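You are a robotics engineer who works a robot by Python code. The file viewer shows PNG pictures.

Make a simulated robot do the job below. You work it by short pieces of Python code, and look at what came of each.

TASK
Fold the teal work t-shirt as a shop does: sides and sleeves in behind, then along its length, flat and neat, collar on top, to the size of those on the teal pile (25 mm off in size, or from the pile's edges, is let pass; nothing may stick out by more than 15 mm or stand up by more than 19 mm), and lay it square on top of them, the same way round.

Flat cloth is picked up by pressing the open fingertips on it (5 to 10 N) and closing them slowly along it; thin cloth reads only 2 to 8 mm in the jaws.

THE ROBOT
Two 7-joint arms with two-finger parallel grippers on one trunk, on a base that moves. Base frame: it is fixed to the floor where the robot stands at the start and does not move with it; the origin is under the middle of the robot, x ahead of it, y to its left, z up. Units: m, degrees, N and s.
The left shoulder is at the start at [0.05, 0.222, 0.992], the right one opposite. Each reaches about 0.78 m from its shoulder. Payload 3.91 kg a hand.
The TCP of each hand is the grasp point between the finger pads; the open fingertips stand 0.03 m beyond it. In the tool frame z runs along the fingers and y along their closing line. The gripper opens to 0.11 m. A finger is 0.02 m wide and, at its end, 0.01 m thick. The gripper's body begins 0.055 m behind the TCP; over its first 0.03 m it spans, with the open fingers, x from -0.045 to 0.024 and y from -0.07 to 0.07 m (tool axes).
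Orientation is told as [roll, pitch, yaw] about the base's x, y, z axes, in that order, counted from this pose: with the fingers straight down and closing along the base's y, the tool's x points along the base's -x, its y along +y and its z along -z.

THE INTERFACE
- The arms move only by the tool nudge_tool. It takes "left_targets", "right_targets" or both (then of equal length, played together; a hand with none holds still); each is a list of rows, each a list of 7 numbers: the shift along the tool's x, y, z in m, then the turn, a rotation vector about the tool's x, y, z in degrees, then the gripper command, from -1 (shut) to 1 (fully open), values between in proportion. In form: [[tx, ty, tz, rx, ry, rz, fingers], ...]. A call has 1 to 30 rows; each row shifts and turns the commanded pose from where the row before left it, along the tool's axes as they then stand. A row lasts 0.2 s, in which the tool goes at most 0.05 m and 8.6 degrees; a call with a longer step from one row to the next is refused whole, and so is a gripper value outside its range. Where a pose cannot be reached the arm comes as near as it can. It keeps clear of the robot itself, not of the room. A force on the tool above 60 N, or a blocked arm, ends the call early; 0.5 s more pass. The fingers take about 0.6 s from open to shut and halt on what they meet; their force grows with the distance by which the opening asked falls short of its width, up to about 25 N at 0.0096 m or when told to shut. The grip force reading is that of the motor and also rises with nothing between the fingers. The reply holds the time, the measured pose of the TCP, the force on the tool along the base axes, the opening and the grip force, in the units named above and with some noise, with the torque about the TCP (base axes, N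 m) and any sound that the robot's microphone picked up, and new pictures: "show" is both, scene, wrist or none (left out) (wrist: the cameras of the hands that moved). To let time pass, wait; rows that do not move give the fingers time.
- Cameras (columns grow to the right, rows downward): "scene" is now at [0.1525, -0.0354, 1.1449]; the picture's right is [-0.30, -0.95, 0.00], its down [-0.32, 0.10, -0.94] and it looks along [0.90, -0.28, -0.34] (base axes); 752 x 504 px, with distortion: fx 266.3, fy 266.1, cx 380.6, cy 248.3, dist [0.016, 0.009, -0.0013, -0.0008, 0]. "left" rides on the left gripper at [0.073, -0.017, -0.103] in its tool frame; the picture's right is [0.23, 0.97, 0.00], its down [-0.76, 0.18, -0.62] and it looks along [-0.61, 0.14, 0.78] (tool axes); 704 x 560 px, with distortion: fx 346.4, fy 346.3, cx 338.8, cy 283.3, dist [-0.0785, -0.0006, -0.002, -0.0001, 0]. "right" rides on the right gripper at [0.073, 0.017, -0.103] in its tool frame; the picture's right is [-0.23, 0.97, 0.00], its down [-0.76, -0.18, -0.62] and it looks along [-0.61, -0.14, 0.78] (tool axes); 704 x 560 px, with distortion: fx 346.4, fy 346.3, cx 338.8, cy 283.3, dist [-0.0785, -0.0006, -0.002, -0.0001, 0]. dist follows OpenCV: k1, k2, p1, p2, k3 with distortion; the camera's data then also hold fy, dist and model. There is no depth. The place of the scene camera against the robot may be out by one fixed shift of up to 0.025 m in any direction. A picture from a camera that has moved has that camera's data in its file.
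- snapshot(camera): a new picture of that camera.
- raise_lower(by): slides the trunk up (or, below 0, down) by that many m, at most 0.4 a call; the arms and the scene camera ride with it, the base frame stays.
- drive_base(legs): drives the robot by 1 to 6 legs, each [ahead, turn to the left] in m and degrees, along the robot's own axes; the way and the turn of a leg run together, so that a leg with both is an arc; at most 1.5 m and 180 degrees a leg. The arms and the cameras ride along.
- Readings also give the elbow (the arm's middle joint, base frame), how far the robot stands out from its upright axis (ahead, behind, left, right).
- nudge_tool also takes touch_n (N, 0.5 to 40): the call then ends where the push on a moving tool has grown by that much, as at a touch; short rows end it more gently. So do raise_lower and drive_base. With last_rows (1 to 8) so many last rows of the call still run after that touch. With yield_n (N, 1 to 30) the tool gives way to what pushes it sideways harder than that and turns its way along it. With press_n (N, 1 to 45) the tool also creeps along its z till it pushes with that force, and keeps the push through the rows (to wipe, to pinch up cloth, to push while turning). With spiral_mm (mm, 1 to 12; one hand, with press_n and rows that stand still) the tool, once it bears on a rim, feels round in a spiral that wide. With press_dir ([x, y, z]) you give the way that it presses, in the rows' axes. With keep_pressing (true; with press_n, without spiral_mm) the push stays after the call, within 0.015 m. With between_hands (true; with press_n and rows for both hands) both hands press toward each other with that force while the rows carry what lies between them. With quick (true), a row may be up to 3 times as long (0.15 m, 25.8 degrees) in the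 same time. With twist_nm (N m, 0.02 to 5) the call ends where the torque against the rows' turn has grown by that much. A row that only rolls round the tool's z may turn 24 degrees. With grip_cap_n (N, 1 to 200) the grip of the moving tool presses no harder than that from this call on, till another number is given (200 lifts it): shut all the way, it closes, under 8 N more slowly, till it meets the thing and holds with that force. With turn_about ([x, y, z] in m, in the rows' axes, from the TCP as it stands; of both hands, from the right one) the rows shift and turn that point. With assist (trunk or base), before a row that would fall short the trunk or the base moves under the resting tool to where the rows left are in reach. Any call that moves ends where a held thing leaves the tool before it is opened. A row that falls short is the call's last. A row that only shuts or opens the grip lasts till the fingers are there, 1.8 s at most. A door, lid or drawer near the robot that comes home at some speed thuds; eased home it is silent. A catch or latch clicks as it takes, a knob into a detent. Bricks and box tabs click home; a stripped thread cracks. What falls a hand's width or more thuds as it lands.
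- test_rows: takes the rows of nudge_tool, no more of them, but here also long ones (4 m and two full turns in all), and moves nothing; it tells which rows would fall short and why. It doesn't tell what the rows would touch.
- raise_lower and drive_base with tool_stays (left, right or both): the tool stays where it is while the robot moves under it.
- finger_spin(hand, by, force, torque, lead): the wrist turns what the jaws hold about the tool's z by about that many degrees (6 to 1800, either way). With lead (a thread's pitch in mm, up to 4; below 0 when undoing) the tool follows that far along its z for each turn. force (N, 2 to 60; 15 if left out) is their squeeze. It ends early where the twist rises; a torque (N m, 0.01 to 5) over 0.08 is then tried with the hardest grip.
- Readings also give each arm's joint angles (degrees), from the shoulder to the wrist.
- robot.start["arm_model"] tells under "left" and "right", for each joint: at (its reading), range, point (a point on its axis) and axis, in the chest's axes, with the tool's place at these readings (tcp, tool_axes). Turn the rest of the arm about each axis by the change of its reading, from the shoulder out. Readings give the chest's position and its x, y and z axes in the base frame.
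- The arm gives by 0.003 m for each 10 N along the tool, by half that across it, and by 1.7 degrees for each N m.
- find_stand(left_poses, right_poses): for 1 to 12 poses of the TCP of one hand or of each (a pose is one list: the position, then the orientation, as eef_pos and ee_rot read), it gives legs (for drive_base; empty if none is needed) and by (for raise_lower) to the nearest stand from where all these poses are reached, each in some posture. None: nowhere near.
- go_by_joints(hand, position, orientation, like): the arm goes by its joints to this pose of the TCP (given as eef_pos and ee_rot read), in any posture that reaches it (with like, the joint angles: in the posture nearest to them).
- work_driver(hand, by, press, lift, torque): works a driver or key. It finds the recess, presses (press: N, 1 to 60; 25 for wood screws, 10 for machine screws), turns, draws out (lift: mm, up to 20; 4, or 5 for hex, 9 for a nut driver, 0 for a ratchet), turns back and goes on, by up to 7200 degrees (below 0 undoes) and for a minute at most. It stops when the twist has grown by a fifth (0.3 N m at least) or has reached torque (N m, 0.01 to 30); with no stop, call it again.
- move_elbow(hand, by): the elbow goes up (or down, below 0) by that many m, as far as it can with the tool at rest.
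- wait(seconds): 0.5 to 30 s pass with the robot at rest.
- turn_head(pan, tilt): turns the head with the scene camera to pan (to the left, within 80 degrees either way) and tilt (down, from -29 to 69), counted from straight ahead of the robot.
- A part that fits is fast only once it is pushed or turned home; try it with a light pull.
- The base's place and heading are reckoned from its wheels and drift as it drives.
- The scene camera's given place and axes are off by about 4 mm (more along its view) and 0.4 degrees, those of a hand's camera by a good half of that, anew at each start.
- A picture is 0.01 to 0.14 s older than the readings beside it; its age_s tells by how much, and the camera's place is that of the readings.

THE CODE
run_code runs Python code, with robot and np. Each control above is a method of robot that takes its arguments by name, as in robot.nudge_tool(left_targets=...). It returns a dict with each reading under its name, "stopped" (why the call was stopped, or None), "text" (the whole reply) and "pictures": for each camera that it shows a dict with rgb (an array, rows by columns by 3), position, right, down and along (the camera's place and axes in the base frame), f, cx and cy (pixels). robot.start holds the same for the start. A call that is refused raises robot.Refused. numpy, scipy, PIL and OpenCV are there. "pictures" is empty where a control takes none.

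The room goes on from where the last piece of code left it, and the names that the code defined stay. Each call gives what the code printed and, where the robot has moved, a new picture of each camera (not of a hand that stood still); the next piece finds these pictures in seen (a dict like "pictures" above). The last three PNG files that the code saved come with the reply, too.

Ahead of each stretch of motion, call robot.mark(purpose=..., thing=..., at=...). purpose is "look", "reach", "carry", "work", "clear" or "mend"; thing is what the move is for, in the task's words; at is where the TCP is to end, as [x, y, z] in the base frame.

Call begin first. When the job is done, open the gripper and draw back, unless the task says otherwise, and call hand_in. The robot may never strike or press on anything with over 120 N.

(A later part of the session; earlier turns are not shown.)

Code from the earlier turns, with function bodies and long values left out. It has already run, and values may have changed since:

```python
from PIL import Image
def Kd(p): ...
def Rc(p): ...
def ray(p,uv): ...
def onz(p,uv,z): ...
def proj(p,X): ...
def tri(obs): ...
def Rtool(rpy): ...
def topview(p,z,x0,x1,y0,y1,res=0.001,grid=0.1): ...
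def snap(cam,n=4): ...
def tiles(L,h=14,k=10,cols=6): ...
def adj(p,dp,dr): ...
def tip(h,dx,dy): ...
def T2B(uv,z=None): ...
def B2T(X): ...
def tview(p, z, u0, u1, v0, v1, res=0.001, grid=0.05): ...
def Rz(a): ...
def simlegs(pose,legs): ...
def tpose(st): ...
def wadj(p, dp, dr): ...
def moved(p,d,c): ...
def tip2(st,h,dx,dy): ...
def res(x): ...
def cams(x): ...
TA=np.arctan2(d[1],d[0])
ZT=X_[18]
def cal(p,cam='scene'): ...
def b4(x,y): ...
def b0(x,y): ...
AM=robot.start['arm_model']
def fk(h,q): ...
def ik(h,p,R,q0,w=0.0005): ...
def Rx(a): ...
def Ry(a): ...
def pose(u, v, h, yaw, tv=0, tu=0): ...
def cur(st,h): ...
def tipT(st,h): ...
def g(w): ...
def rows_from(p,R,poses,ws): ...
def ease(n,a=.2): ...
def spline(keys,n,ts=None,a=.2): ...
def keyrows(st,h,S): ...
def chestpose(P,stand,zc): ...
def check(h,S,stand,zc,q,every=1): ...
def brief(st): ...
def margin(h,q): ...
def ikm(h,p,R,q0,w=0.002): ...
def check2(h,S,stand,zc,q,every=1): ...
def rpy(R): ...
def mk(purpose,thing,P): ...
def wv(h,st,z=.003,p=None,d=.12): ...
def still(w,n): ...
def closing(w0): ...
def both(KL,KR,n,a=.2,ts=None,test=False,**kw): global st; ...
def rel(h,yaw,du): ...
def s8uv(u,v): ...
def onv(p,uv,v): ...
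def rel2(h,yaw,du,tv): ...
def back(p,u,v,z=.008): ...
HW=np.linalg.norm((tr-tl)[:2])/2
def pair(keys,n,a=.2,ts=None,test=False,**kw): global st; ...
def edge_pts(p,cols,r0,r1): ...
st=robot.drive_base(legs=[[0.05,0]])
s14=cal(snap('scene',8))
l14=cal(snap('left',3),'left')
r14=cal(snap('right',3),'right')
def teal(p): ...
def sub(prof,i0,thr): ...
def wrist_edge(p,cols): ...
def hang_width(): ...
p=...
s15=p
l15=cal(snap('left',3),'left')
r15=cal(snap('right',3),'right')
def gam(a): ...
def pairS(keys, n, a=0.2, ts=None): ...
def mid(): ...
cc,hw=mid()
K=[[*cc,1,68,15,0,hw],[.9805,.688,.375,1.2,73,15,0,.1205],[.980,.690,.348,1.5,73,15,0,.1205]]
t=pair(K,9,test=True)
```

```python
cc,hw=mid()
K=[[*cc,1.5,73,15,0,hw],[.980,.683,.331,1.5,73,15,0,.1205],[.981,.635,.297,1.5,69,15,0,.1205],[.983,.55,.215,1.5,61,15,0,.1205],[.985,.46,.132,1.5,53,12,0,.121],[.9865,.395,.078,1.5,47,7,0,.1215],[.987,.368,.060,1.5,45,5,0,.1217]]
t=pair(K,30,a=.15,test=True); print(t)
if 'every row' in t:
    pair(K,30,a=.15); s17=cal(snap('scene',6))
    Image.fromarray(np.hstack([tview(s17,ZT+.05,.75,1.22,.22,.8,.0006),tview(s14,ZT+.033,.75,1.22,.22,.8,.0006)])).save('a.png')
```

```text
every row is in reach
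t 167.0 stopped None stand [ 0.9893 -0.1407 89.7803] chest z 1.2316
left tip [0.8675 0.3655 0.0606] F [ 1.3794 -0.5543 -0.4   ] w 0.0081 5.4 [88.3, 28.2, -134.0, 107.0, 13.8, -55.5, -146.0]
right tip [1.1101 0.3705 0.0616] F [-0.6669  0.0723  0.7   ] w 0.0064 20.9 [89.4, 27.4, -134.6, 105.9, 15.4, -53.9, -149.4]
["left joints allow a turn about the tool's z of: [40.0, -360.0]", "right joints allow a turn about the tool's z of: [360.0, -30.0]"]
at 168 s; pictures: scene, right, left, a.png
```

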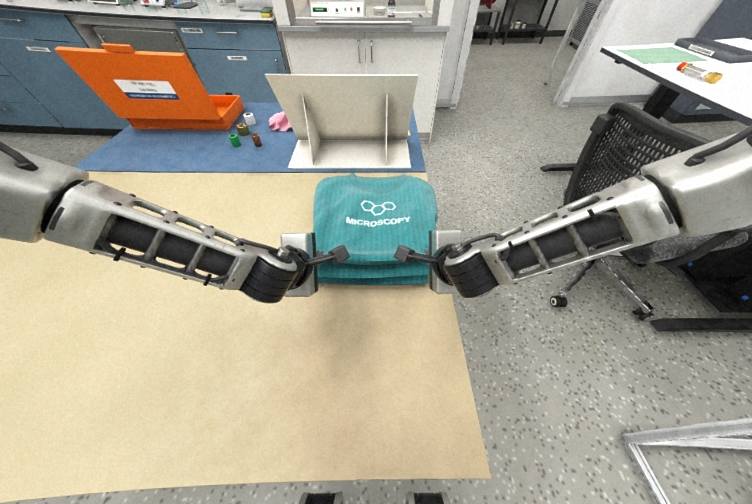

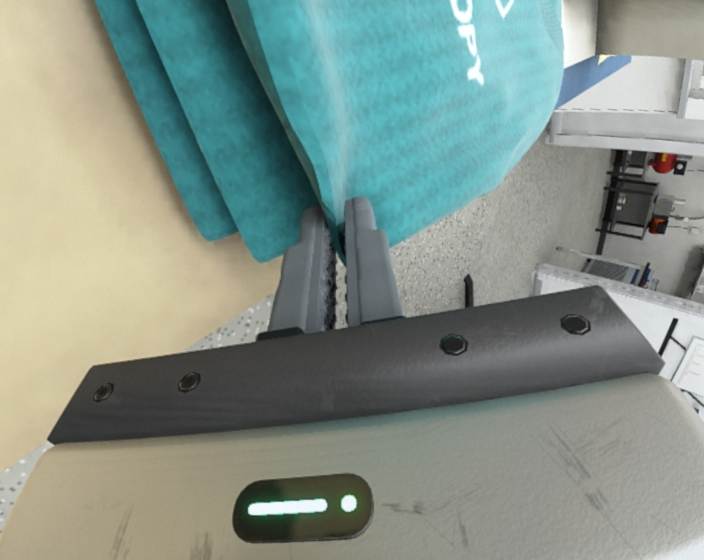

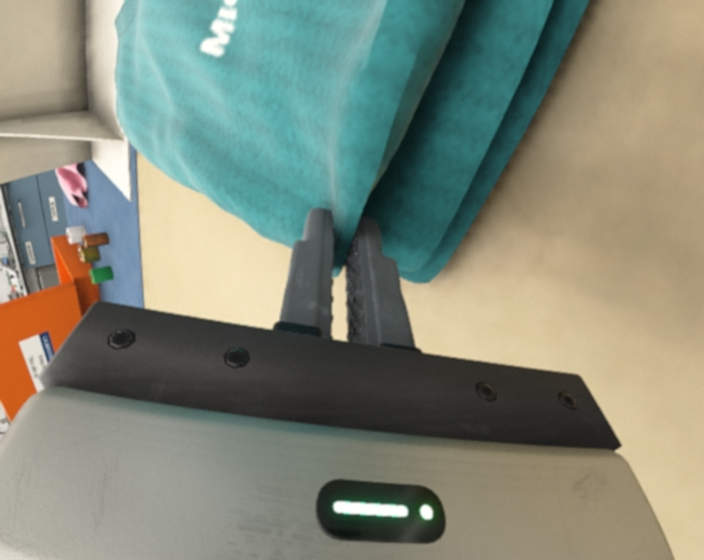

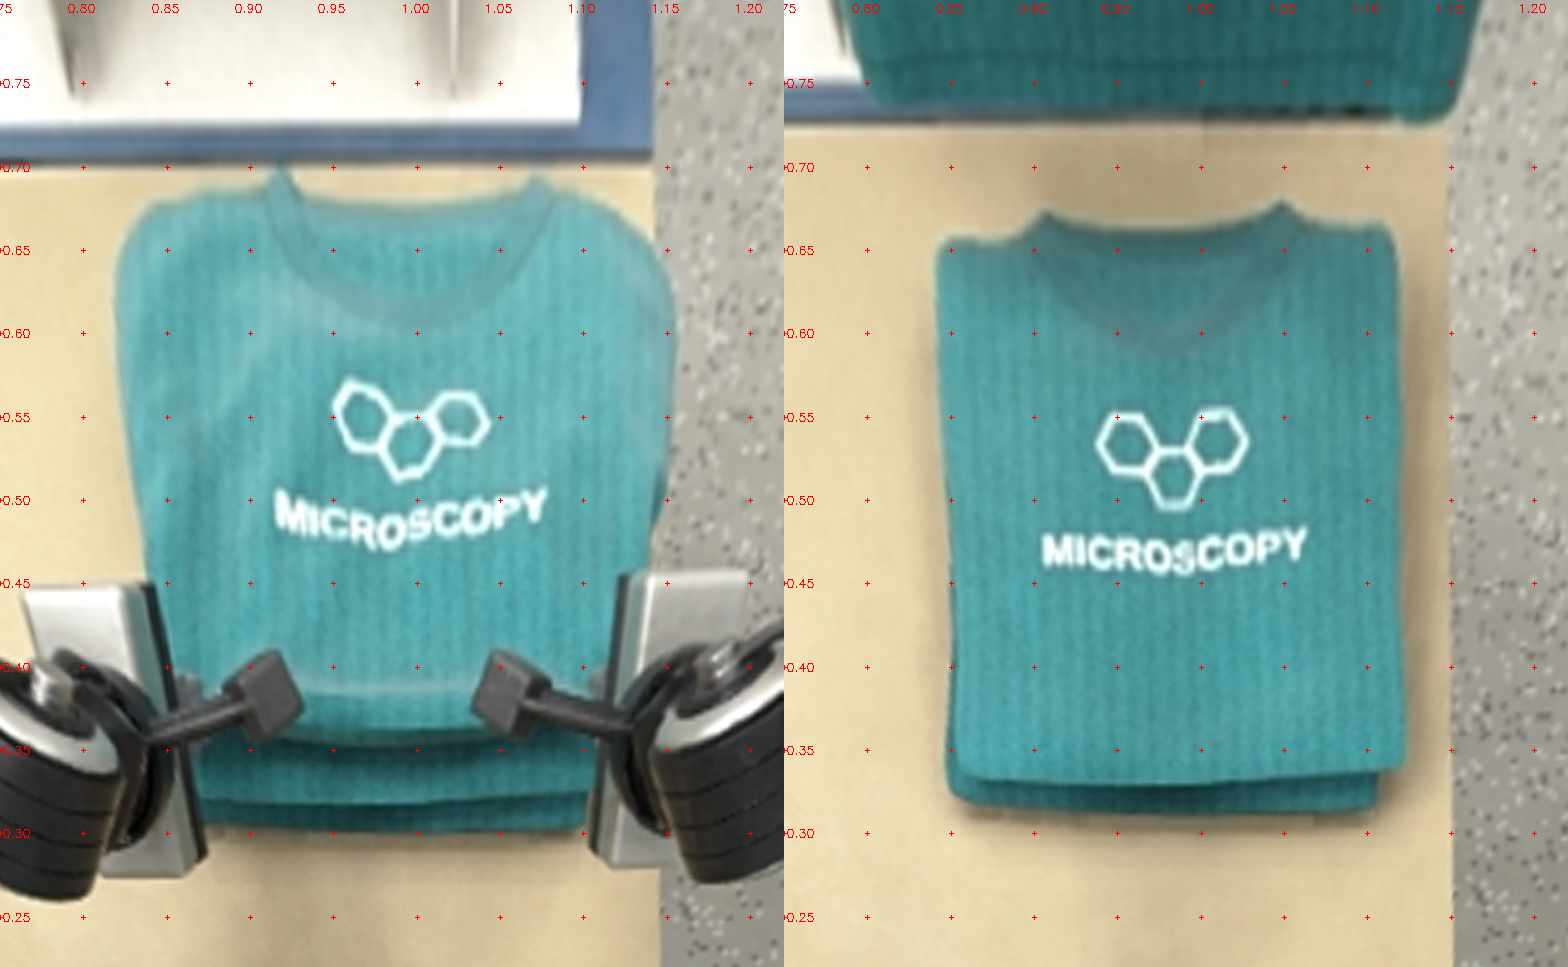

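```python
from scipy.spatial.transform import Slerp
def ori(d,c,h):
    # left-hand description (inward = +u), mirrored for the right; d finger direction, c = tool y
    d=np.array(d,float); d/=np.linalg.norm(d); c=np.array(c,float); c-=d*(c@d); c/=np.linalg.norm(c)
    R=np.c_[np.cross(c,d),c,d]
    if h=='right': R=np.diag([-1,1,1])@R@np.diag([1,-1,1])
    return R
def P2(t,RT):
    R=Rz(np.degrees(TA))@RT; return T2B(t[:2],ZT+t[2])-.03*R[:,2],R
def curRT(st,h): return Rz(-np.degrees(TA))@cur(st,h)[1]
print(curRT(st,'left').T, curRT(st,'right').T,sep='\n')
keys=[((.85,.57,.055),(.68,.58,-.45),(.55,0,.83),(.989,-.141)),
      ((.85,.47,.20),(.80,.45,-.35),(.3,-.6,.7),(.989,-.141)),
      ((.85,.31,.31),(.85,.3,-.4),(0,-1,0),(.989,-.141)),
      ((.85,.12,.18),(.8,.15,-.55),(-.2,-.9,-.3),(.989,-.33)),
      ((.85,.0,.04),(.75,.1,-.65),(-.45,-.7,-.5),(.989,-.33))]
for zc in (1.2316,1.12):
  for q0 in (st['left_joint angles'],[88,28,-134,107,-166,55,34]):
    q=np.array(q0,float); q[6]+=180 if q[6]<0 else 100; print('chest',zc)
    for t,d,c,sd in keys:
        R=ori(d,c,'left'); q,ep,er=ikm('left',*chestpose(P2(t,R),(*sd,90),zc),q); print(t,np.round(q),round(ep,3),round(er,1),'camera side',np.round(R[:,0],2))
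```

```text
[[ 0.9955 -0.0403  0.0854]
 [ 0.0322 -0.7053 -0.7082]
 [ 0.0888  0.7078 -0.7008]]
[[-0.9958 -0.0798  0.0454]
 [-0.0246  0.7086  0.7051]
 [-0.0884  0.7011 -0.7076]]
chest 1.2316
(0.85, 0.57, 0.055) [ 62.  10. -89.   8. -11.  43. -34.] 0.013 2.5 camera side [-0.48  0.81  0.32]
(0.85, 0.47, 0.2) [ 66.  47. -81.  73. -32.  34. -38.] 0.0 0.0 camera side [-0.12  0.73  0.67]
(0.85, 0.31, 0.31) [ 66.  72. -69. 114. -50.  39. -62.] 0.0 0.0 camera side [0.43 0.   0.9 ]
(0.85, 0.12, 0.18) [ 53.  62. -68. 102. -59.  47. -93.] 0.0 0.0 camera side [ 0.57 -0.37  0.73]
(0.85, 0.0, 0.04) [  28.   65.  -68.  110.  -75.   33. -120.] 0.0 0.0 camera side [ 0.52 -0.69  0.5 ]
chest 1.2316
(0.85, 0.57, 0.055) [  65.    9. -130.    8. -148.  -44.  142.] 0.012 2.5 camera side [-0.48  0.81  0.32]
(0.85, 0.47, 0.2) [  95.   40. -133.   73. -146.  -34.  100.] 0.0 0.0 camera side [-0.12  0.73  0.67]
(0.85, 0.31, 0.31) [ 128.   62. -147.  113. -164.  -28.   62.] 0.011 3.8 camera side [0.43 0.   0.9 ]
(0.85, 0.12, 0.18) [ 110.   50. -147.  101. -164.  -31.   30.] 0.007 3.1 camera side [ 0.57 -0.37  0.73]
(0.85, 0.0, 0.04) [  90.   54. -147.  110. -161.  -14.  -15.] 0.0 0.0 camera side [ 0.52 -0.69  0.5 ]
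chest 1.12
(0.85, 0.57, 0.055) [ 75.  27. -98.  41. -17.  33. -16.] 0.0 0.0 camera side [-0.48  0.81  0.32]
(0.85, 0.47, 0.2) [ 81.  51. -84.  81. -39.  36. -19.] 0.0 0.0 camera side [-0.12  0.73  0.67]
(0.85, 0.31, 0.31) [ 85.  71. -69. 112. -49.  49. -46.] 0.0 0.0 camera side [0.43 0.   0.9 ]
(0.85, 0.12, 0.18) [ 70.  66. -69. 107. -56.  54. -80.] 0.0 0.0 camera side [ 0.57 -0.37  0.73]
(0.85, 0.0, 0.04) [  46.   76.  -73.  125.  -73.   38. -105.] 0.0 0.0 camera side [ 0.52 -0.69  0.5 ]
chest 1.12
(0.85, 0.57, 0.055) [  87.   21. -136.   41. -145.  -35.  142.] 0.0 0.0 camera side [-0.48  0.81  0.32]
(0.85, 0.47, 0.2) [ 115.   41. -141.   81. -149.  -34.  114.] 0.0 0.0 camera side [-0.12  0.73  0.67]
(0.85, 0.31, 0.31) [ 143.   58. -147.  110. -164.  -36.   77.] 0.023 8.2 camera side [0.43 0.   0.9 ]
(0.85, 0.12, 0.18) [ 124.   52. -147.  105. -164.  -36.   40.] 0.025 9.8 camera side [ 0.57 -0.37  0.73]
(0.85, 0.0, 0.04) [ 103.   65. -147.  126. -164.   -7.   -9.] 0.028 9.4 camera side [ 0.52 -0.69  0.5 ]
at 168 s; pictures: none, as the robot has not moved
```

```python
cc,hw=mid()
K=[[*cc,1.5,45,5,0,hw],[.987,.356,.058,1.5,45,3,0,.122]]
pair(K,4)
mk("clear","folded teal work t-shirt",pose(1.15,.29,.14,1.5,45))
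cc,hw=mid()
K=[[*cc,1.5,45,3,.008,hw],[cc[0],cc[1],cc[2]+.002,1.5,45,3,.028,hw],[cc[0],cc[1]-.02,cc[2]+.012,1.5,45,4,.032,hw+.003],[cc[0],cc[1]-.048,cc[2]+.035,1.5,45,6,.04,hw+.015],[cc[0],cc[1]-.055,.14,1.5,45,12,.05,hw+.055]]
ts=[0,3,6,9,14]
t=pair(K,15,a=.08,ts=ts,test=True); print(t)
if 'every row' in t:
    pair(K,15,a=.08,ts=ts)
    s18=cal(snap('scene',6)); l18=cal(snap('left',3),'left'); r18=cal(snap('right',3),'right')
    Image.fromarray(np.hstack([tview(s18,ZT+.055,.75,1.22,.22,.8,.0006),tview(s14,ZT+.033,.75,1.22,.22,.8,.0006)])).save('a.png')
```

```text
t 171.5 stopped None stand [ 0.9893 -0.1407 89.7803] chest z 1.2316
left tip [0.8648 0.3525 0.0579] F [ 0.2304 -1.1945  0.5   ] w 0.0081 5.5 [88.0, 27.5, -134.4, 109.0, 14.8, -59.7, -145.6]
right tip [1.1089 0.3592 0.0584] F [-0.8785 -0.2197  0.9   ] w 0.0064 21.5 [88.5, 26.1, -134.7, 107.4, 15.3, -58.4, -148.6]
["left joints allow a turn about the tool's z of: [40.0, -360.0]", "right joints allow a turn about the tool's z of: [360.0, -30.0]"]
every row is in reach
t 175.7 stopped None stand [ 0.9893 -0.1407 89.7803] chest z 1.2319
left tip [0.8106 0.2966 0.1405] F [ 0.7902 -1.84    0.    ] w 0.0502 0.1 [103.3, 53.3, -140.6, 132.1, 8.7, -50.7, -154.0]
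right tip [1.164 0.306 0.139] F [-1.1034 -1.05    1.2   ] w 0.0493 0.1 [105.0, 49.5, -142.6, 130.1, 8.4, -50.1, -153.4]
["left joints allow a turn about the tool's z of: [20.0, -360.0]", "right joints allow a turn about the tool's z of: [360.0, -20.0]"]
at 176 s; pictures: scene, right, left, a.png
```

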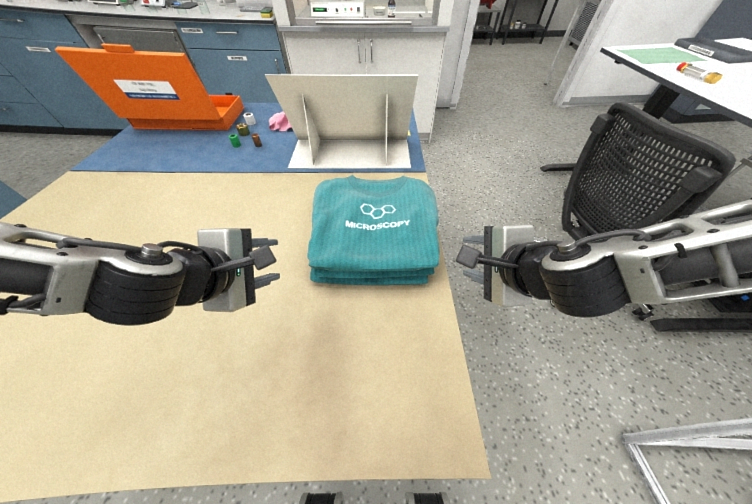

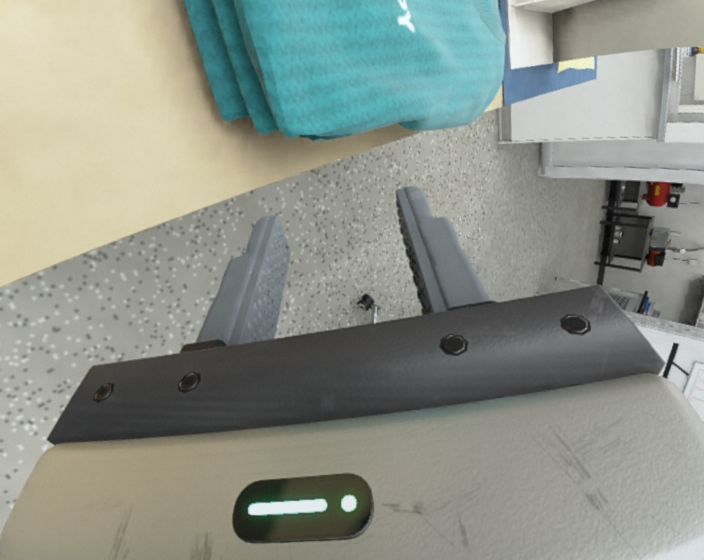

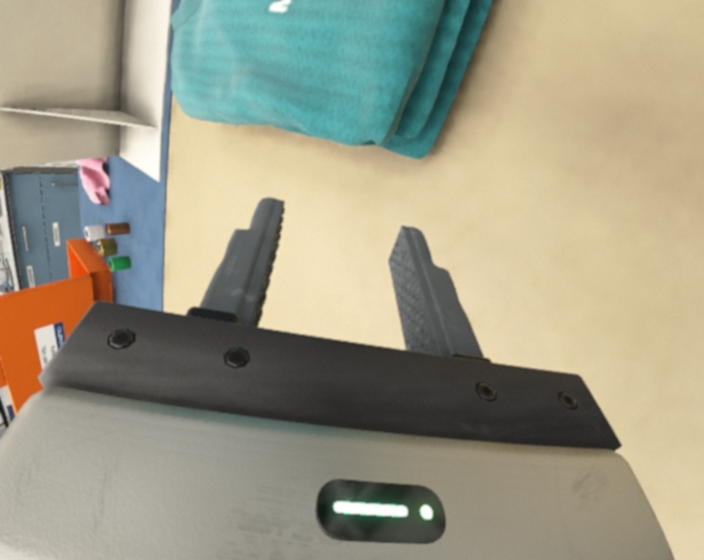

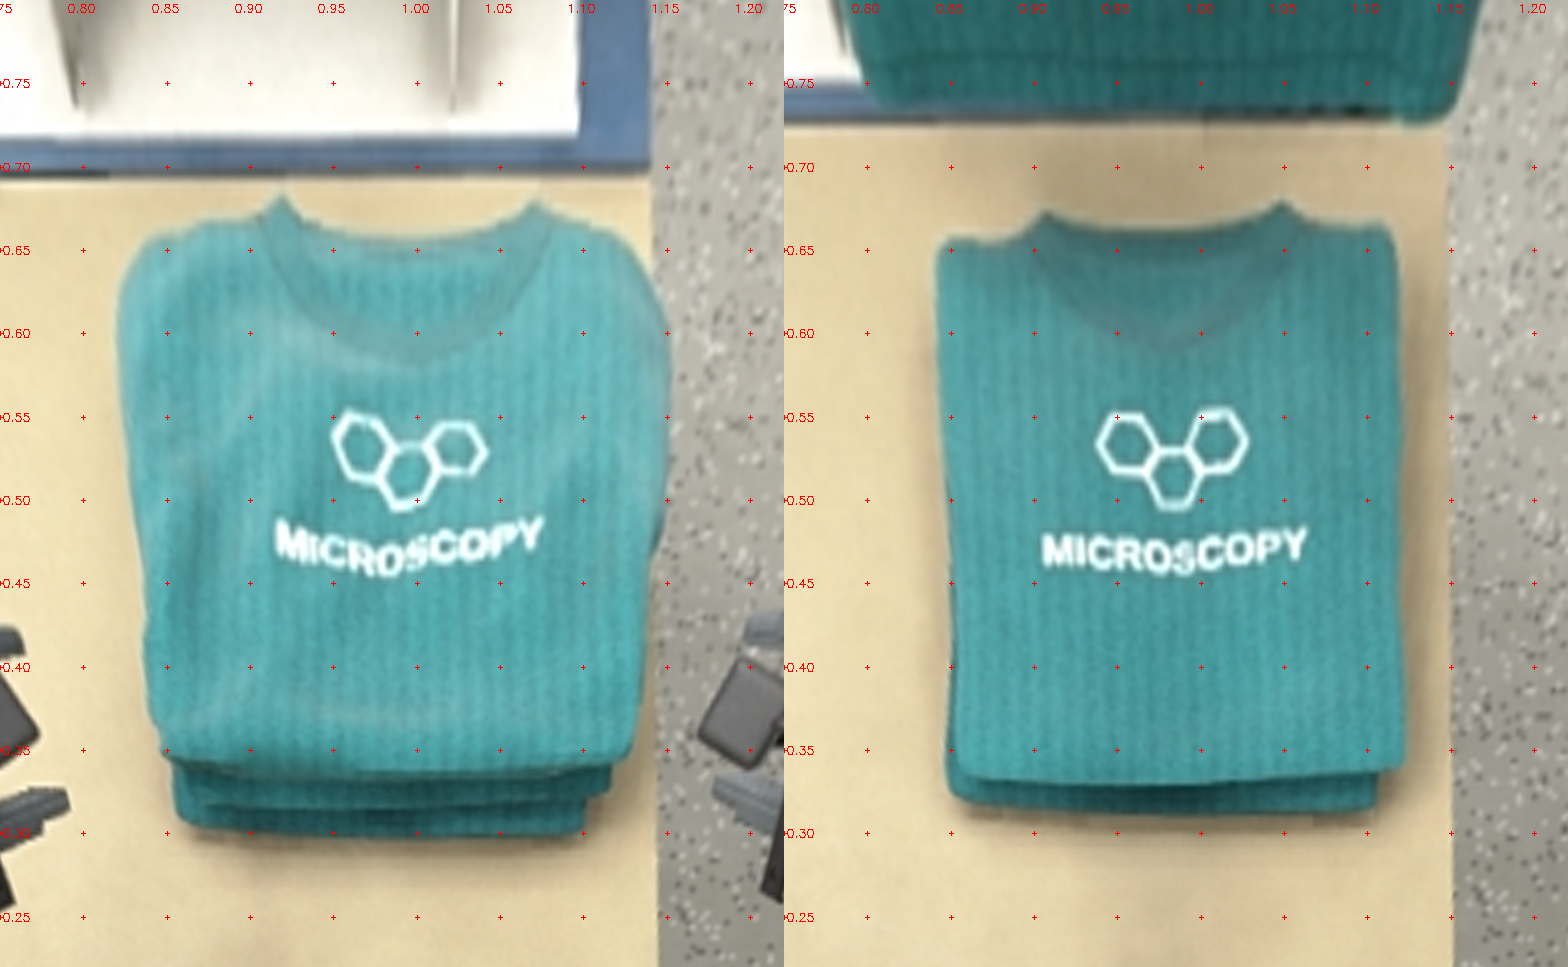

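```python
brief(st)
Image.fromarray(np.hstack([gam(l18['rgb'][0:200,160:510]),gam(r18['rgb'][0:200,170:520])])).resize((1750,500),Image.LANCZOS).save('a.png')
Image.fromarray(np.hstack([tview(l18,ZT+.055,.76,1.0,.28,.74,.0006),tview(r18,ZT+.055,.98,1.22,.28,.74,.0006)])).save('b.png')
Image.fromarray(gam(s18['rgb'][165:295,295:455])).resize((1280,1040),Image.LANCZOS).save('c.png')
print(B2T(l18['position']),B2T(r18['position']),B2T(s18['position']))
```

```text
t 175.7 stopped None stand [ 0.9893 -0.1407 89.7803] chest z 1.2319
left tip [0.8106 0.2966 0.1405] F [ 0.7902 -1.84    0.    ] w 0.0502 0.1 [103.3, 53.3, -140.6, 132.1, 8.7, -50.7, -154.0]
right tip [1.164 0.306 0.139] F [-1.1034 -1.05    1.2   ] w 0.0493 0.1 [105.0, 49.5, -142.6, 130.1, 8.4, -50.1, -153.4]
["left joints allow a turn about the tool's z of: [20.0, -360.0]", "right joints allow a turn about the tool's z of: [360.0, -20.0]"]
[0.8538 0.2072 1.0556] [1.1213 0.2142 1.0501] [1.001  0.0016 1.319 ]
at 176 s; pictures: a.png, b.png, c.png
```

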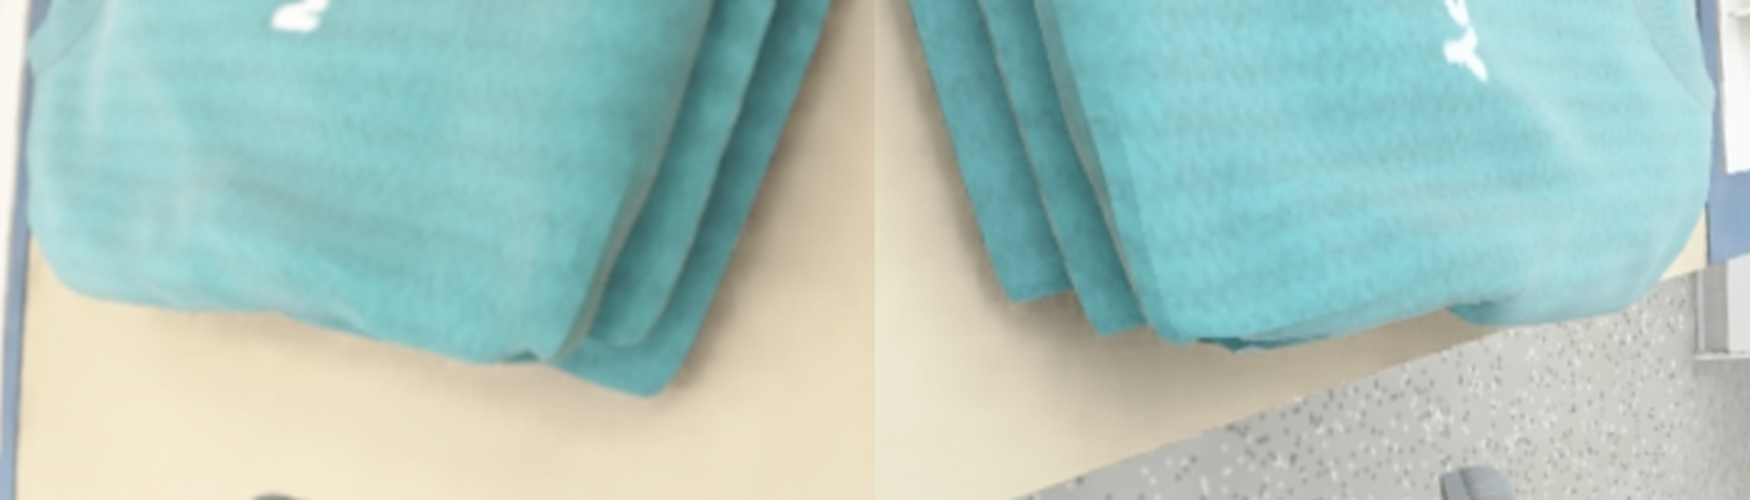

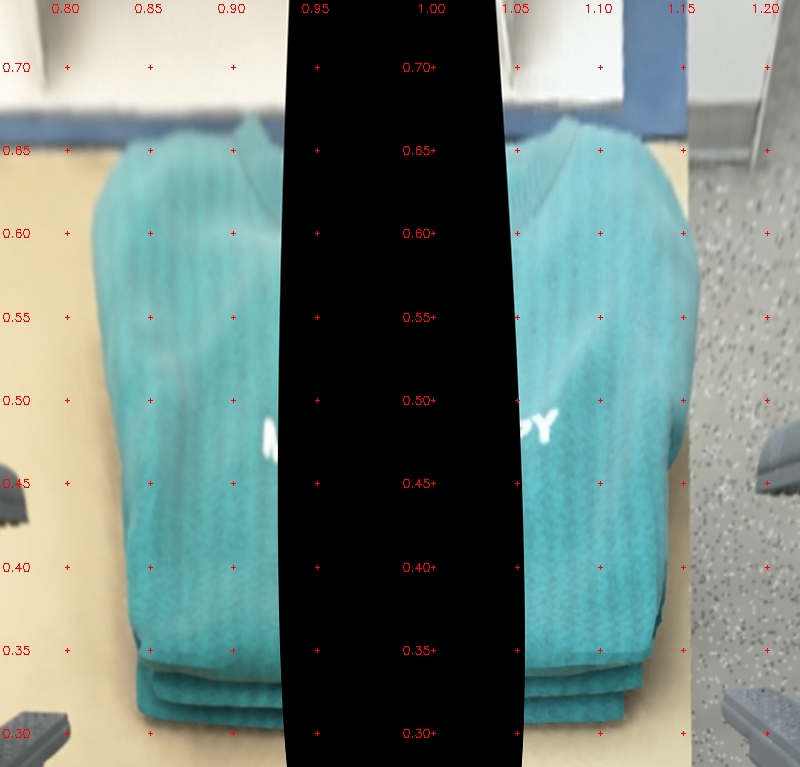

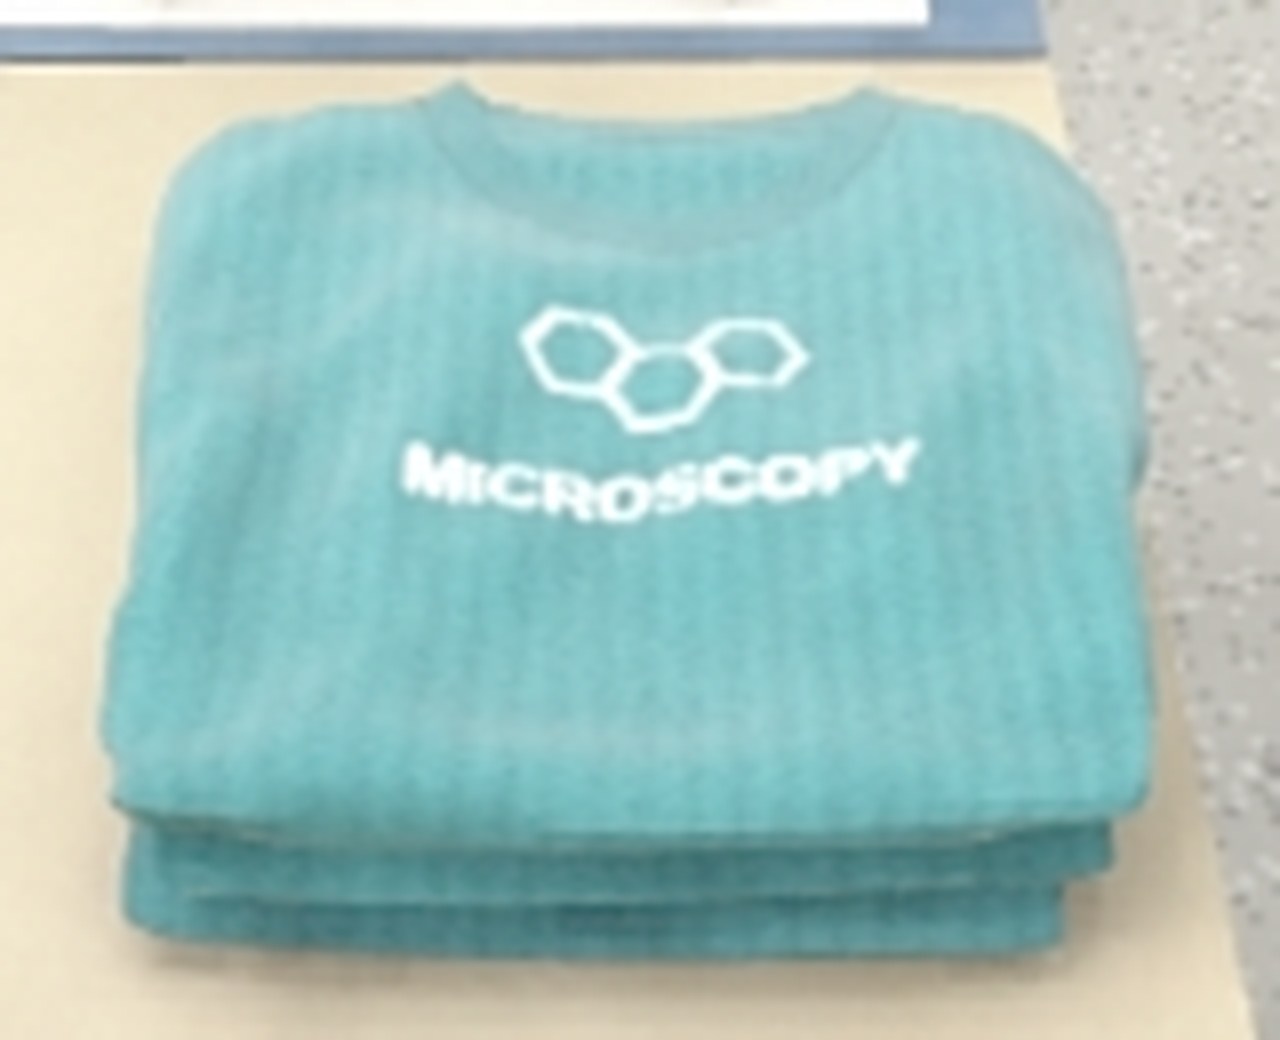

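```python
brief(st)
```

```text
t 175.7 stopped None stand [ 0.9893 -0.1407 89.7803] chest z 1.2319
left tip [0.8106 0.2966 0.1405] F [ 0.7902 -1.84    0.    ] w 0.0502 0.1 [103.3, 53.3, -140.6, 132.1, 8.7, -50.7, -154.0]
right tip [1.164 0.306 0.139] F [-1.1034 -1.05    1.2   ] w 0.0493 0.1 [105.0, 49.5, -142.6, 130.1, 8.4, -50.1, -153.4]
["left joints allow a turn about the tool's z of: [20.0, -360.0]", "right joints allow a turn about the tool's z of: [360.0, -20.0]"]
at 176 s; pictures: none, as the robot has not moved
```

```python
from PIL import Image
Image.fromarray(gam(s18['rgb'])).resize((1504,1008),Image.BICUBIC).save('a.png')
Image.fromarray(np.hstack([gam(l18['rgb']),gam(r18['rgb'])])).save('b.png')
Image.fromarray(np.hstack([gam(tview(cal(s14),ZT+.036,.75,1.22,.25,.75,.0007)),gam(tview(cal(s18),ZT+.06,.75,1.22,.25,.75,.0007))])).save('c.png')
```

```text
at 176 s; pictures: a.png, b.png, c.png
```

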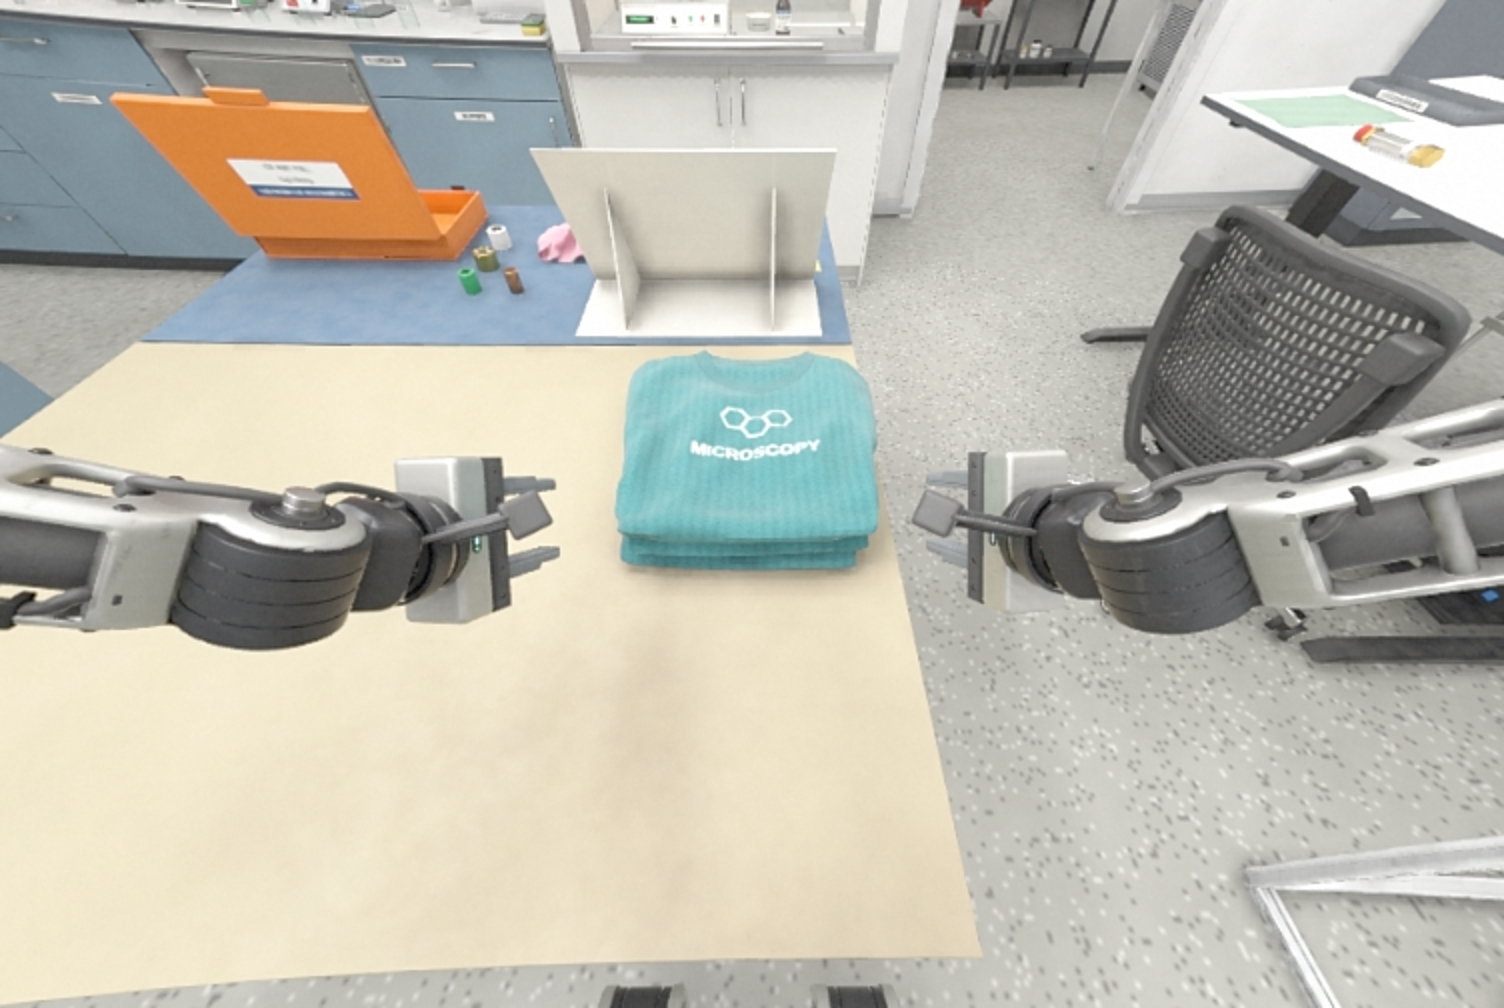

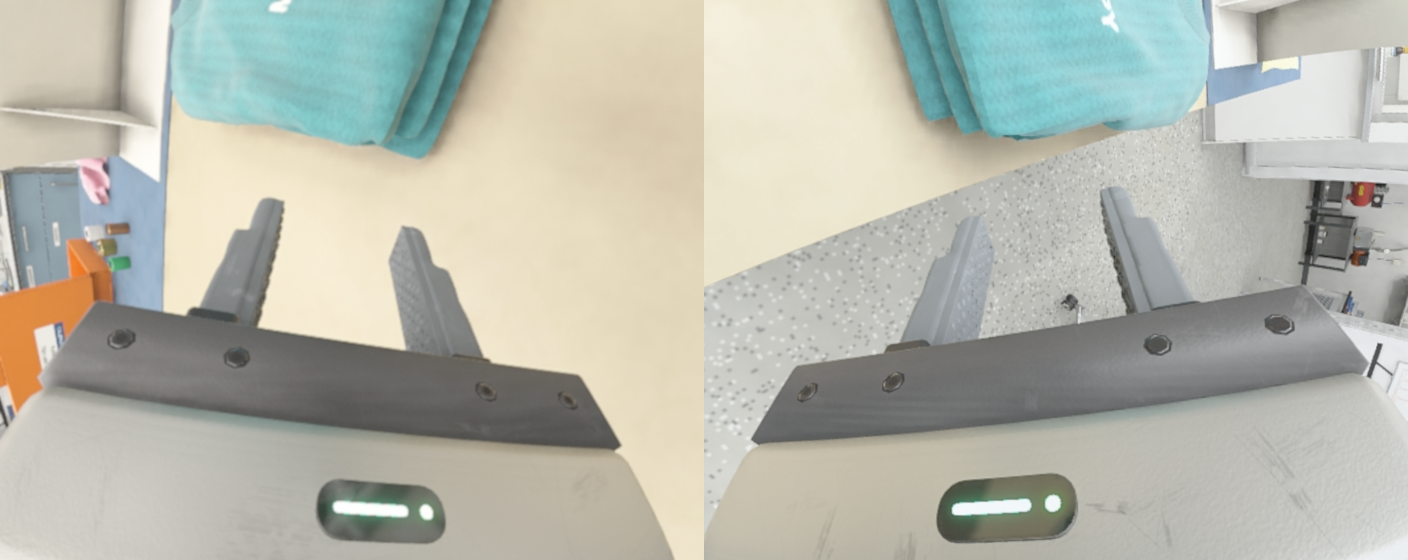

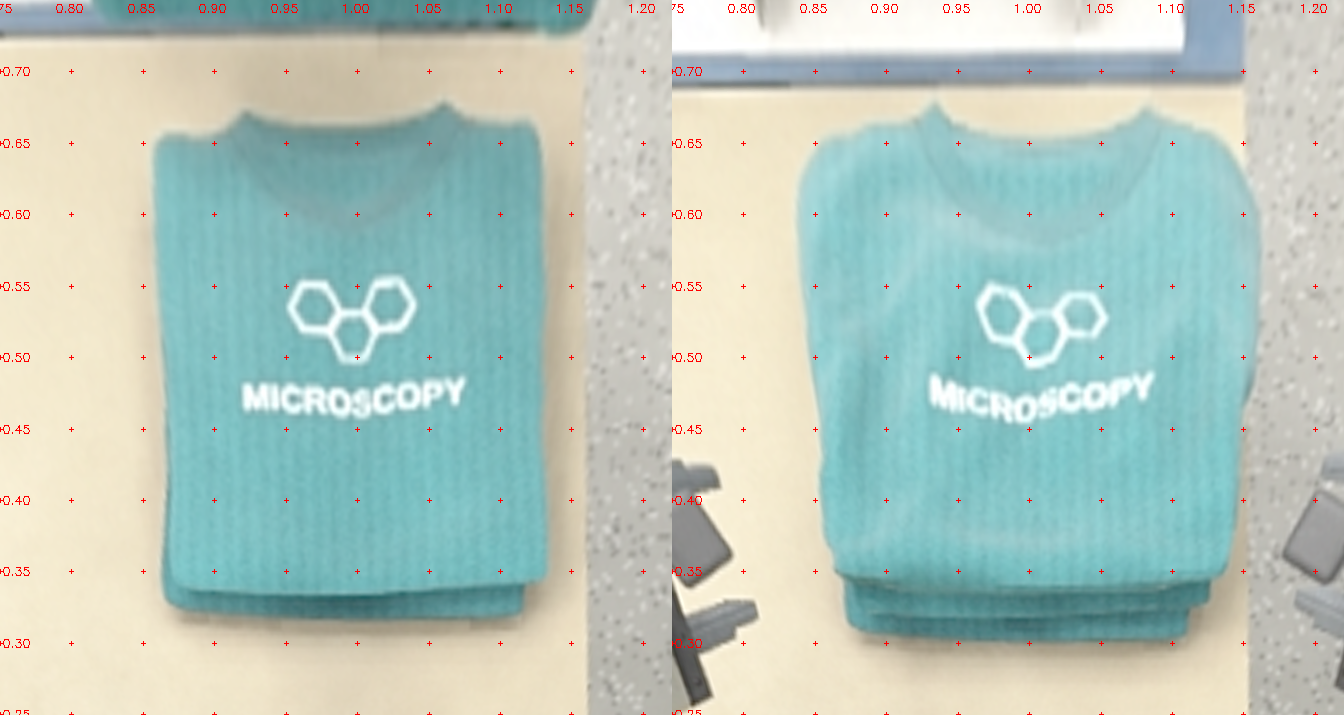

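```python
print(AM['left']['range']); print(AM['right']['range'])
_,_,pts=fk('left',st['left_joint angles']); print(np.round(pts,3), fk('left',st['left_joint angles'])[0])
print(st['text'])
print(s18['position'], robot.snapshot(camera='scene').keys())
p=snap('scene',2); print(p['position'], cal(p)['position'], s14['position'])
for h in ('left','right'): print(h,np.round(curRT(st,h).T,2))
Image.fromarray(np.hstack([gam(tview(s14,ZT+.036,.75,1.22,.25,.75,.0007)),gam(tview(s18,ZT+.06,.75,1.22,.25,.75,.0007))])).save('c.png')
```

```text
[[-66.0, 170.0], [-23.0, 147.0], [-147.0, 147.0], [2.0, 144.0], [-164.0, 164.0], [-115.0, 115.0], [-172.0, 172.0]]
[[-66.0, 170.0], [-23.0, 147.0], [-147.0, 147.0], [2.0, 144.0], [-164.0, 164.0], [-115.0, 115.0], [-172.0, 172.0]]
[[ 0.05   0.158  0.   ]
 [ 0.05   0.222  0.   ]
 [ 0.102  0.294  0.012]
 [ 0.236  0.453  0.028]
 [ 0.264  0.385 -0.03 ]
 [ 0.286  0.224 -0.141]
 [ 0.324  0.213 -0.179]] [ 0.417   0.1854 -0.2722]
t: 175.7
left_eef_pos: [1.2144, -0.5227, 0.9601]
left_ee_rot: [-45.4, 9.5, 152.2]
left_force: [0.1, -2.0, 0.0]
left_torque: [0.26, -0.2, 0.11]
left_width: 0.0502
left_gripper_force: 0.1
left_joint angles: [103.3, 53.3, -140.6, 132.1, 8.7, -50.7, -154.0]
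left_elbow: [0.9, -0.598, 1.26]
right_eef_pos: [1.5604, -0.6414, 0.9585]
right_ee_rot: [46.0, 7.0, -11.0]
right_force: [-1.4, -0.6, 1.2]
right_torque: [-0.42, -0.13, -0.25]
right_width: 0.0493
right_gripper_force: 0.1
right_joint angles: [105.0, 49.5, -142.6, 130.1, 8.4, -50.1, -153.4]
right_elbow: [1.742, -0.898, 1.269]
left joints allow a turn about the tool's z of: [20.0, -360.0]
right joints allow a turn about the tool's z of: [360.0, -20.0]
trunk travel left (down, up): [-0.473, 0.009]
robot x, y, heading: [1.2427, -0.9776, 69.4]
stands out: [0.47, 0.29, 0.52, 0.51]
chest position: [1.2418, -0.9782, 1.2319]
chest axes: [[0.3501, 0.9367, 0.0], [-0.9367, 0.3501, 0.0], [0.0, 0.0, 1.0]]
head pan, tilt: [-0.1, 50.0]
[ 1.3032 -0.8482  1.319 ] dict_keys(['stopped', 'text', 'taken', 'pictures'])
[ 1.2888 -0.8529  1.3274] [ 1.3032 -0.8482  1.319 ] [ 1.3033 -0.848   1.3186]
left [[ 0.98 -0.13  0.17]
 [ 0.03 -0.71 -0.7 ]
 [ 0.21  0.69 -0.69]]
right [[-0.98 -0.16  0.12]
 [-0.03  0.7   0.71]
 [-0.2   0.7  -0.69]]
at 176 s; pictures: c.png
```

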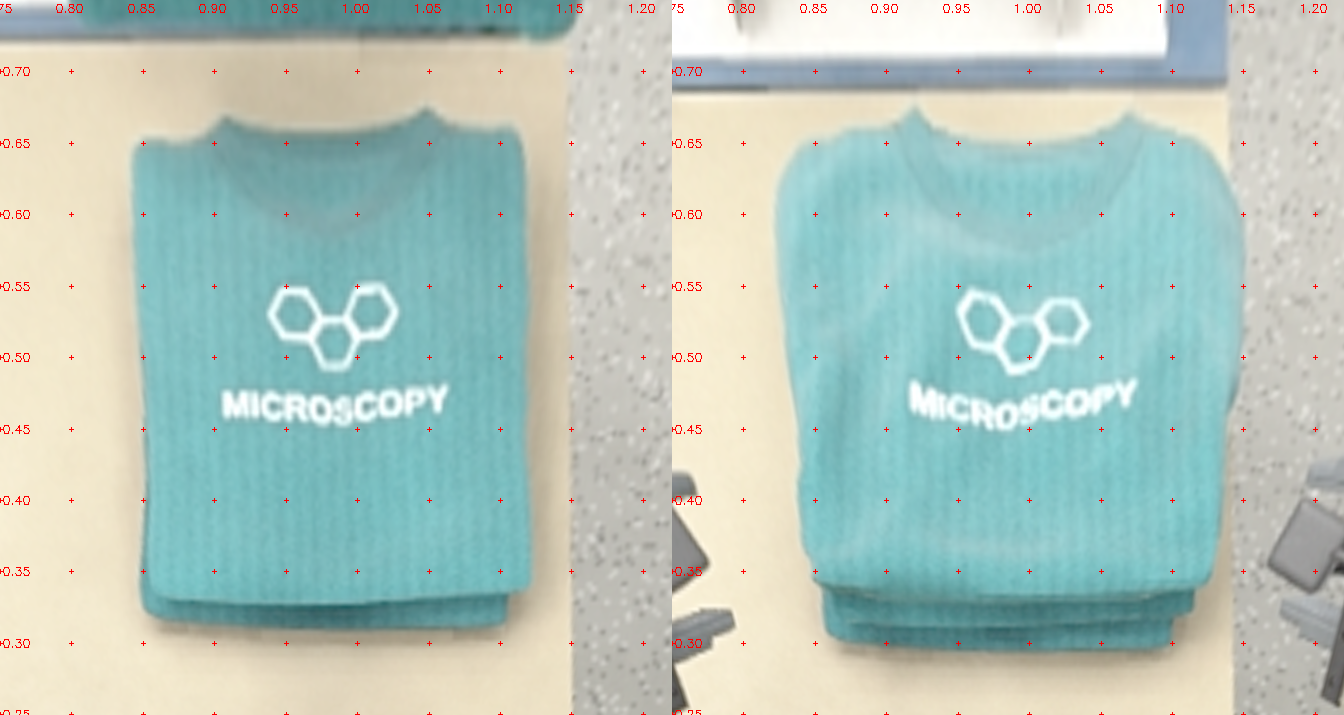

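```python
from scipy.spatial.transform import RotationSpline
def clear(P):
    # lowest point of gripper body / camera above the table
    p,R=P
    pts=[[x,y,z] for x in(-.045,.024) for y in(-.07,.07) for z in(-.055,-.085)]
    b=min((p+R@np.array(q))[2] for q in pts)-ZT
    c=(p+R@np.array([.073,0,-.103]))[2]-ZT-.025
    return round(b,3),round(c,3)
def tryk(keys,stand,zc,q,h='left'):
    for t,d,c in keys:
        P=P2(np.array(t),ori(d,c,h))
        q,ep,er=ikm(h,*chestpose(P,stand,zc),np.array(q,float))
        print(t,np.round(q),round(ep,3),round(er,1),'clr',clear(P),'elbow',np.round(fk(h,q)[2][3],2))
    return q
q0=np.array(st['left_joint angles'])
S0=[.989,-.141,89.8]
for zc in (1.12,1.05):
    print(zc)
    q=tryk([((.81,.3,.14),(.21,.69,-.69),(.03,-.71,-.7)),((.8,.42,.13),(.5,.65,-.55),(.7,-.7,0)),((.8,.5,.1),(.65,.6,-.45),(.6,-.3,.7)),((.85,.57,.055),(.68,.58,-.45),(.55,0,.83)),
        ((.85,.6,.055),(.68,.58,-.45),(.55,0,.83)),((.85,.62,.055),(.6,.67,-.44),(.3,.3,.83)),((.86,.645,.06),(.6,.67,-.44),(.3,.3,.83)),((.86,.645,.06),(.5,.77,-.38),(.2,.3,.83)),((.86,.645,.06),(.3,.88,-.38),(.1,.3,.83))],S0,zc,q0)
```

```text
1.12
(0.81, 0.3, 0.14) [ 126.   60. -138.  140.   39.  -50. -172.] 0.0 0.0 clr (np.float64(0.142), np.float64(0.219)) elbow [0.19 0.47 0.08]
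(0.8, 0.42, 0.13) [ 104.   61. -121.  107.   70.  -15. -161.] 0.0 0.0 clr (np.float64(0.136), np.float64(0.24)) elbow [0.21 0.48 0.03]
(0.8, 0.5, 0.1) [  98.   45. -128.   76.   17.   20.  -54.] 0.0 0.0 clr (np.float64(0.065), np.float64(0.178)) elbow [0.27 0.42 0.02]
(0.85, 0.57, 0.055) [  78.   27. -105.   41.   -8.   32.  -19.] 0.0 0.0 clr (np.float64(0.02), np.float64(0.113)) elbow [ 0.32  0.34 -0.06]
(0.85, 0.6, 0.055) [ 73.  11. -88.   8. -23.  48. -20.] 0.002 0.5 clr (np.float64(0.02), np.float64(0.113)) elbow [ 0.33  0.26 -0.08]
(0.85, 0.62, 0.055) [ 73.   9. -80.   8. -31.  40.   4.] 0.002 0.4 clr (np.float64(0.028), np.float64(0.09)) elbow [ 0.33  0.25 -0.09]
(0.86, 0.645, 0.06) [ 73.   7. -80.   8. -33.  36.   6.] 0.018 3.1 clr (np.float64(0.033), np.float64(0.095)) elbow [ 0.34  0.24 -0.08]
(0.86, 0.645, 0.06) [ 71.   6. -74.   8. -34.  29.   6.] 0.004 0.6 clr (np.float64(0.028), np.float64(0.086)) elbow [ 0.33  0.23 -0.09]
(0.86, 0.645, 0.06) [ 72.  -1. -70.   2. -41.  16.  15.] 0.014 1.1 clr (np.float64(0.027), np.float64(0.085)) elbow [ 0.33  0.2  -0.09]
1.05
(0.81, 0.3, 0.14) [ 150.   52. -147.  140.   55.  -44. -172.] 0.004 1.7 clr (np.float64(0.142), np.float64(0.219)) elbow [0.16 0.45 0.16]
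(0.8, 0.42, 0.13) [ 106.   64. -110.  109.   85.  -27. -172.] 0.0 0.0 clr (np.float64(0.136), np.float64(0.24)) elbow [0.19 0.48 0.03]
(0.8, 0.5, 0.1) [  63.   49.  -58.   80.  102.  -41. -166.] 0.0 0.0 clr (np.float64(0.065), np.float64(0.178)) elbow [ 0.24  0.44 -0.08]
(0.85, 0.57, 0.055) [  62.   25.  -44.   51.   95.  -49. -163.] 0.0 0.0 clr (np.float64(0.02), np.float64(0.113)) elbow [ 0.3   0.34 -0.12]
(0.85, 0.6, 0.055) [  66.   17.  -35.   34.   90.  -53. -172.] 0.002 0.8 clr (np.float64(0.02), np.float64(0.113)) elbow [ 0.32  0.3  -0.1 ]
(0.85, 0.62, 0.055) [  67.   15.  -36.   32.   87.  -46. -148.] 0.0 0.0 clr (np.float64(0.028), np.float64(0.09)) elbow [ 0.32  0.29 -0.1 ]
(0.86, 0.645, 0.06) [  77.    5.  -27.    8.   86.  -45. -163.] 0.007 1.3 clr (np.float64(0.033), np.float64(0.095)) elbow [ 0.34  0.24 -0.05]
(0.86, 0.645, 0.06) [  67.   11.  -37.   31.   82.  -34. -139.] 0.0 0.0 clr (np.float64(0.028), np.float64(0.086)) elbow [ 0.33  0.27 -0.1 ]
(0.86, 0.645, 0.06) [ 62.  13. -43.  47.  42. -28. -89.] 0.0 0.0 clr (np.float64(0.027), np.float64(0.085)) elbow [ 0.32  0.28 -0.12]
at 176 s; pictures: none, as the robot has not moved
```

```python
def allik(t,d,c,stand,zc,h='left',n=30):
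    P=P2(np.array(t),ori(d,c,h)); rg=np.array(AM[h]['range']); rs=np.random.RandomState(0); S=[]
    for i in range(n):
        q=rs.uniform(rg[:,0],rg[:,1])
        for _ in range(2): q,ep,er=ikm(h,*chestpose(P,stand,zc),q,w=.0003)
        if ep<.002 and er<1 and not any(np.abs(q-s).max()<25 for s in S): S.append(q)
    print(t,d,c,clear(P))
    for q in S: print('   ',np.round(q),np.round(fk(h,q)[2][3],2))
S1=[.989,-.32,89.8]
allik((.85,.06,.02),(.75,.1,-.65),(-.65,0,-.75),S1,1.09)
allik((.85,.02,.0),(0,0,-1),(-1,0,0),S1,1.09)
allik((.85,.31,.2),(.85,.3,-.4),(0,-1,0),S0,1.09)
allik((.84,.6,.055),(.68,.58,-.45),(.55,0,.83),S0,1.09)
```

```text
(0.85, 0.06, 0.02) (0.75, 0.1, -0.65) (-0.65, 0, -0.75) (np.float64(0.021), np.float64(0.077))
    [  22.   61.  -34.  116.  -82.   59. -147.] [ 0.12  0.48 -0.14]
    [ 114.   60. -147.  116.  -22.   23.  172.] [0.2  0.47 0.05]
    [ 22.  60. -34. 116.  98. -59.  33.] [ 0.12  0.48 -0.14]
    [114. -20. 147. 116. -82. -86. -86.] [0.32 0.13 0.1 ]
    [ -54.  140.   10.  116. -141.  -27.  -59.] [0.25 0.41 0.12]
    [114. -20. 147. 116.  98.  86.  94.] [0.32 0.13 0.1 ]
(0.85, 0.02, 0.0) (0, 0, -1) (-1, 0, 0) (np.float64(0.085), np.float64(0.108))
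    [  87.   44. -102.  124. -100.   80.  -99.] [ 0.28  0.42 -0.02]
    [-66. 147.  47. 124. -88.  55. -97.] [0.29 0.37 0.09]
    [ 84.  45. -99. 124.  79. -82.  81.] [ 0.27  0.42 -0.03]
    [-66. 147.  47. 124.  92. -55.  83.] [0.29 0.37 0.09]
(0.85, 0.31, 0.2) (0.85, 0.3, -0.4) (0, -1, 0) (np.float64(0.185), np.float64(0.295))
    [ 56.  70. -51. 115. -57.  46. -52.] [ 0.15  0.5  -0.05]
    [ 44.  65. -35. 115. 116. -52. 133.] [ 0.16  0.49 -0.09]
    [137. -14. 147. 115. -85. -95.  24.] [0.26 0.16 0.2 ]
    [ 137.  -14.  147.  115.   95.   95. -156.] [0.26 0.16 0.2 ]
    [ -31.  134.    9.  115. -140.  -36.   49.] [0.17 0.43 0.17]
(0.84, 0.6, 0.055) (0.68, 0.58, -0.45) (0.55, 0, 0.83) (np.float64(0.02), np.float64(0.113))
    [ 72.  16. -61.  19. -55.  49. -10.] [ 0.33  0.29 -0.08]
    [ 70.  14. -45.  19. 108. -51. 172.] [ 0.33  0.28 -0.09]
    [ 77.  -2.  93.  19. -22. -64. 156.] [ 0.34  0.23 -0.07]
    [  83.   14. -138.   19. -151.  -46.  155.] [ 0.34  0.28 -0.05]
    [ 81.  -0. 119.  19. 134.  61. -28.] [ 0.34  0.24 -0.06]
at 176 s; pictures: none, as the robot has not moved
```

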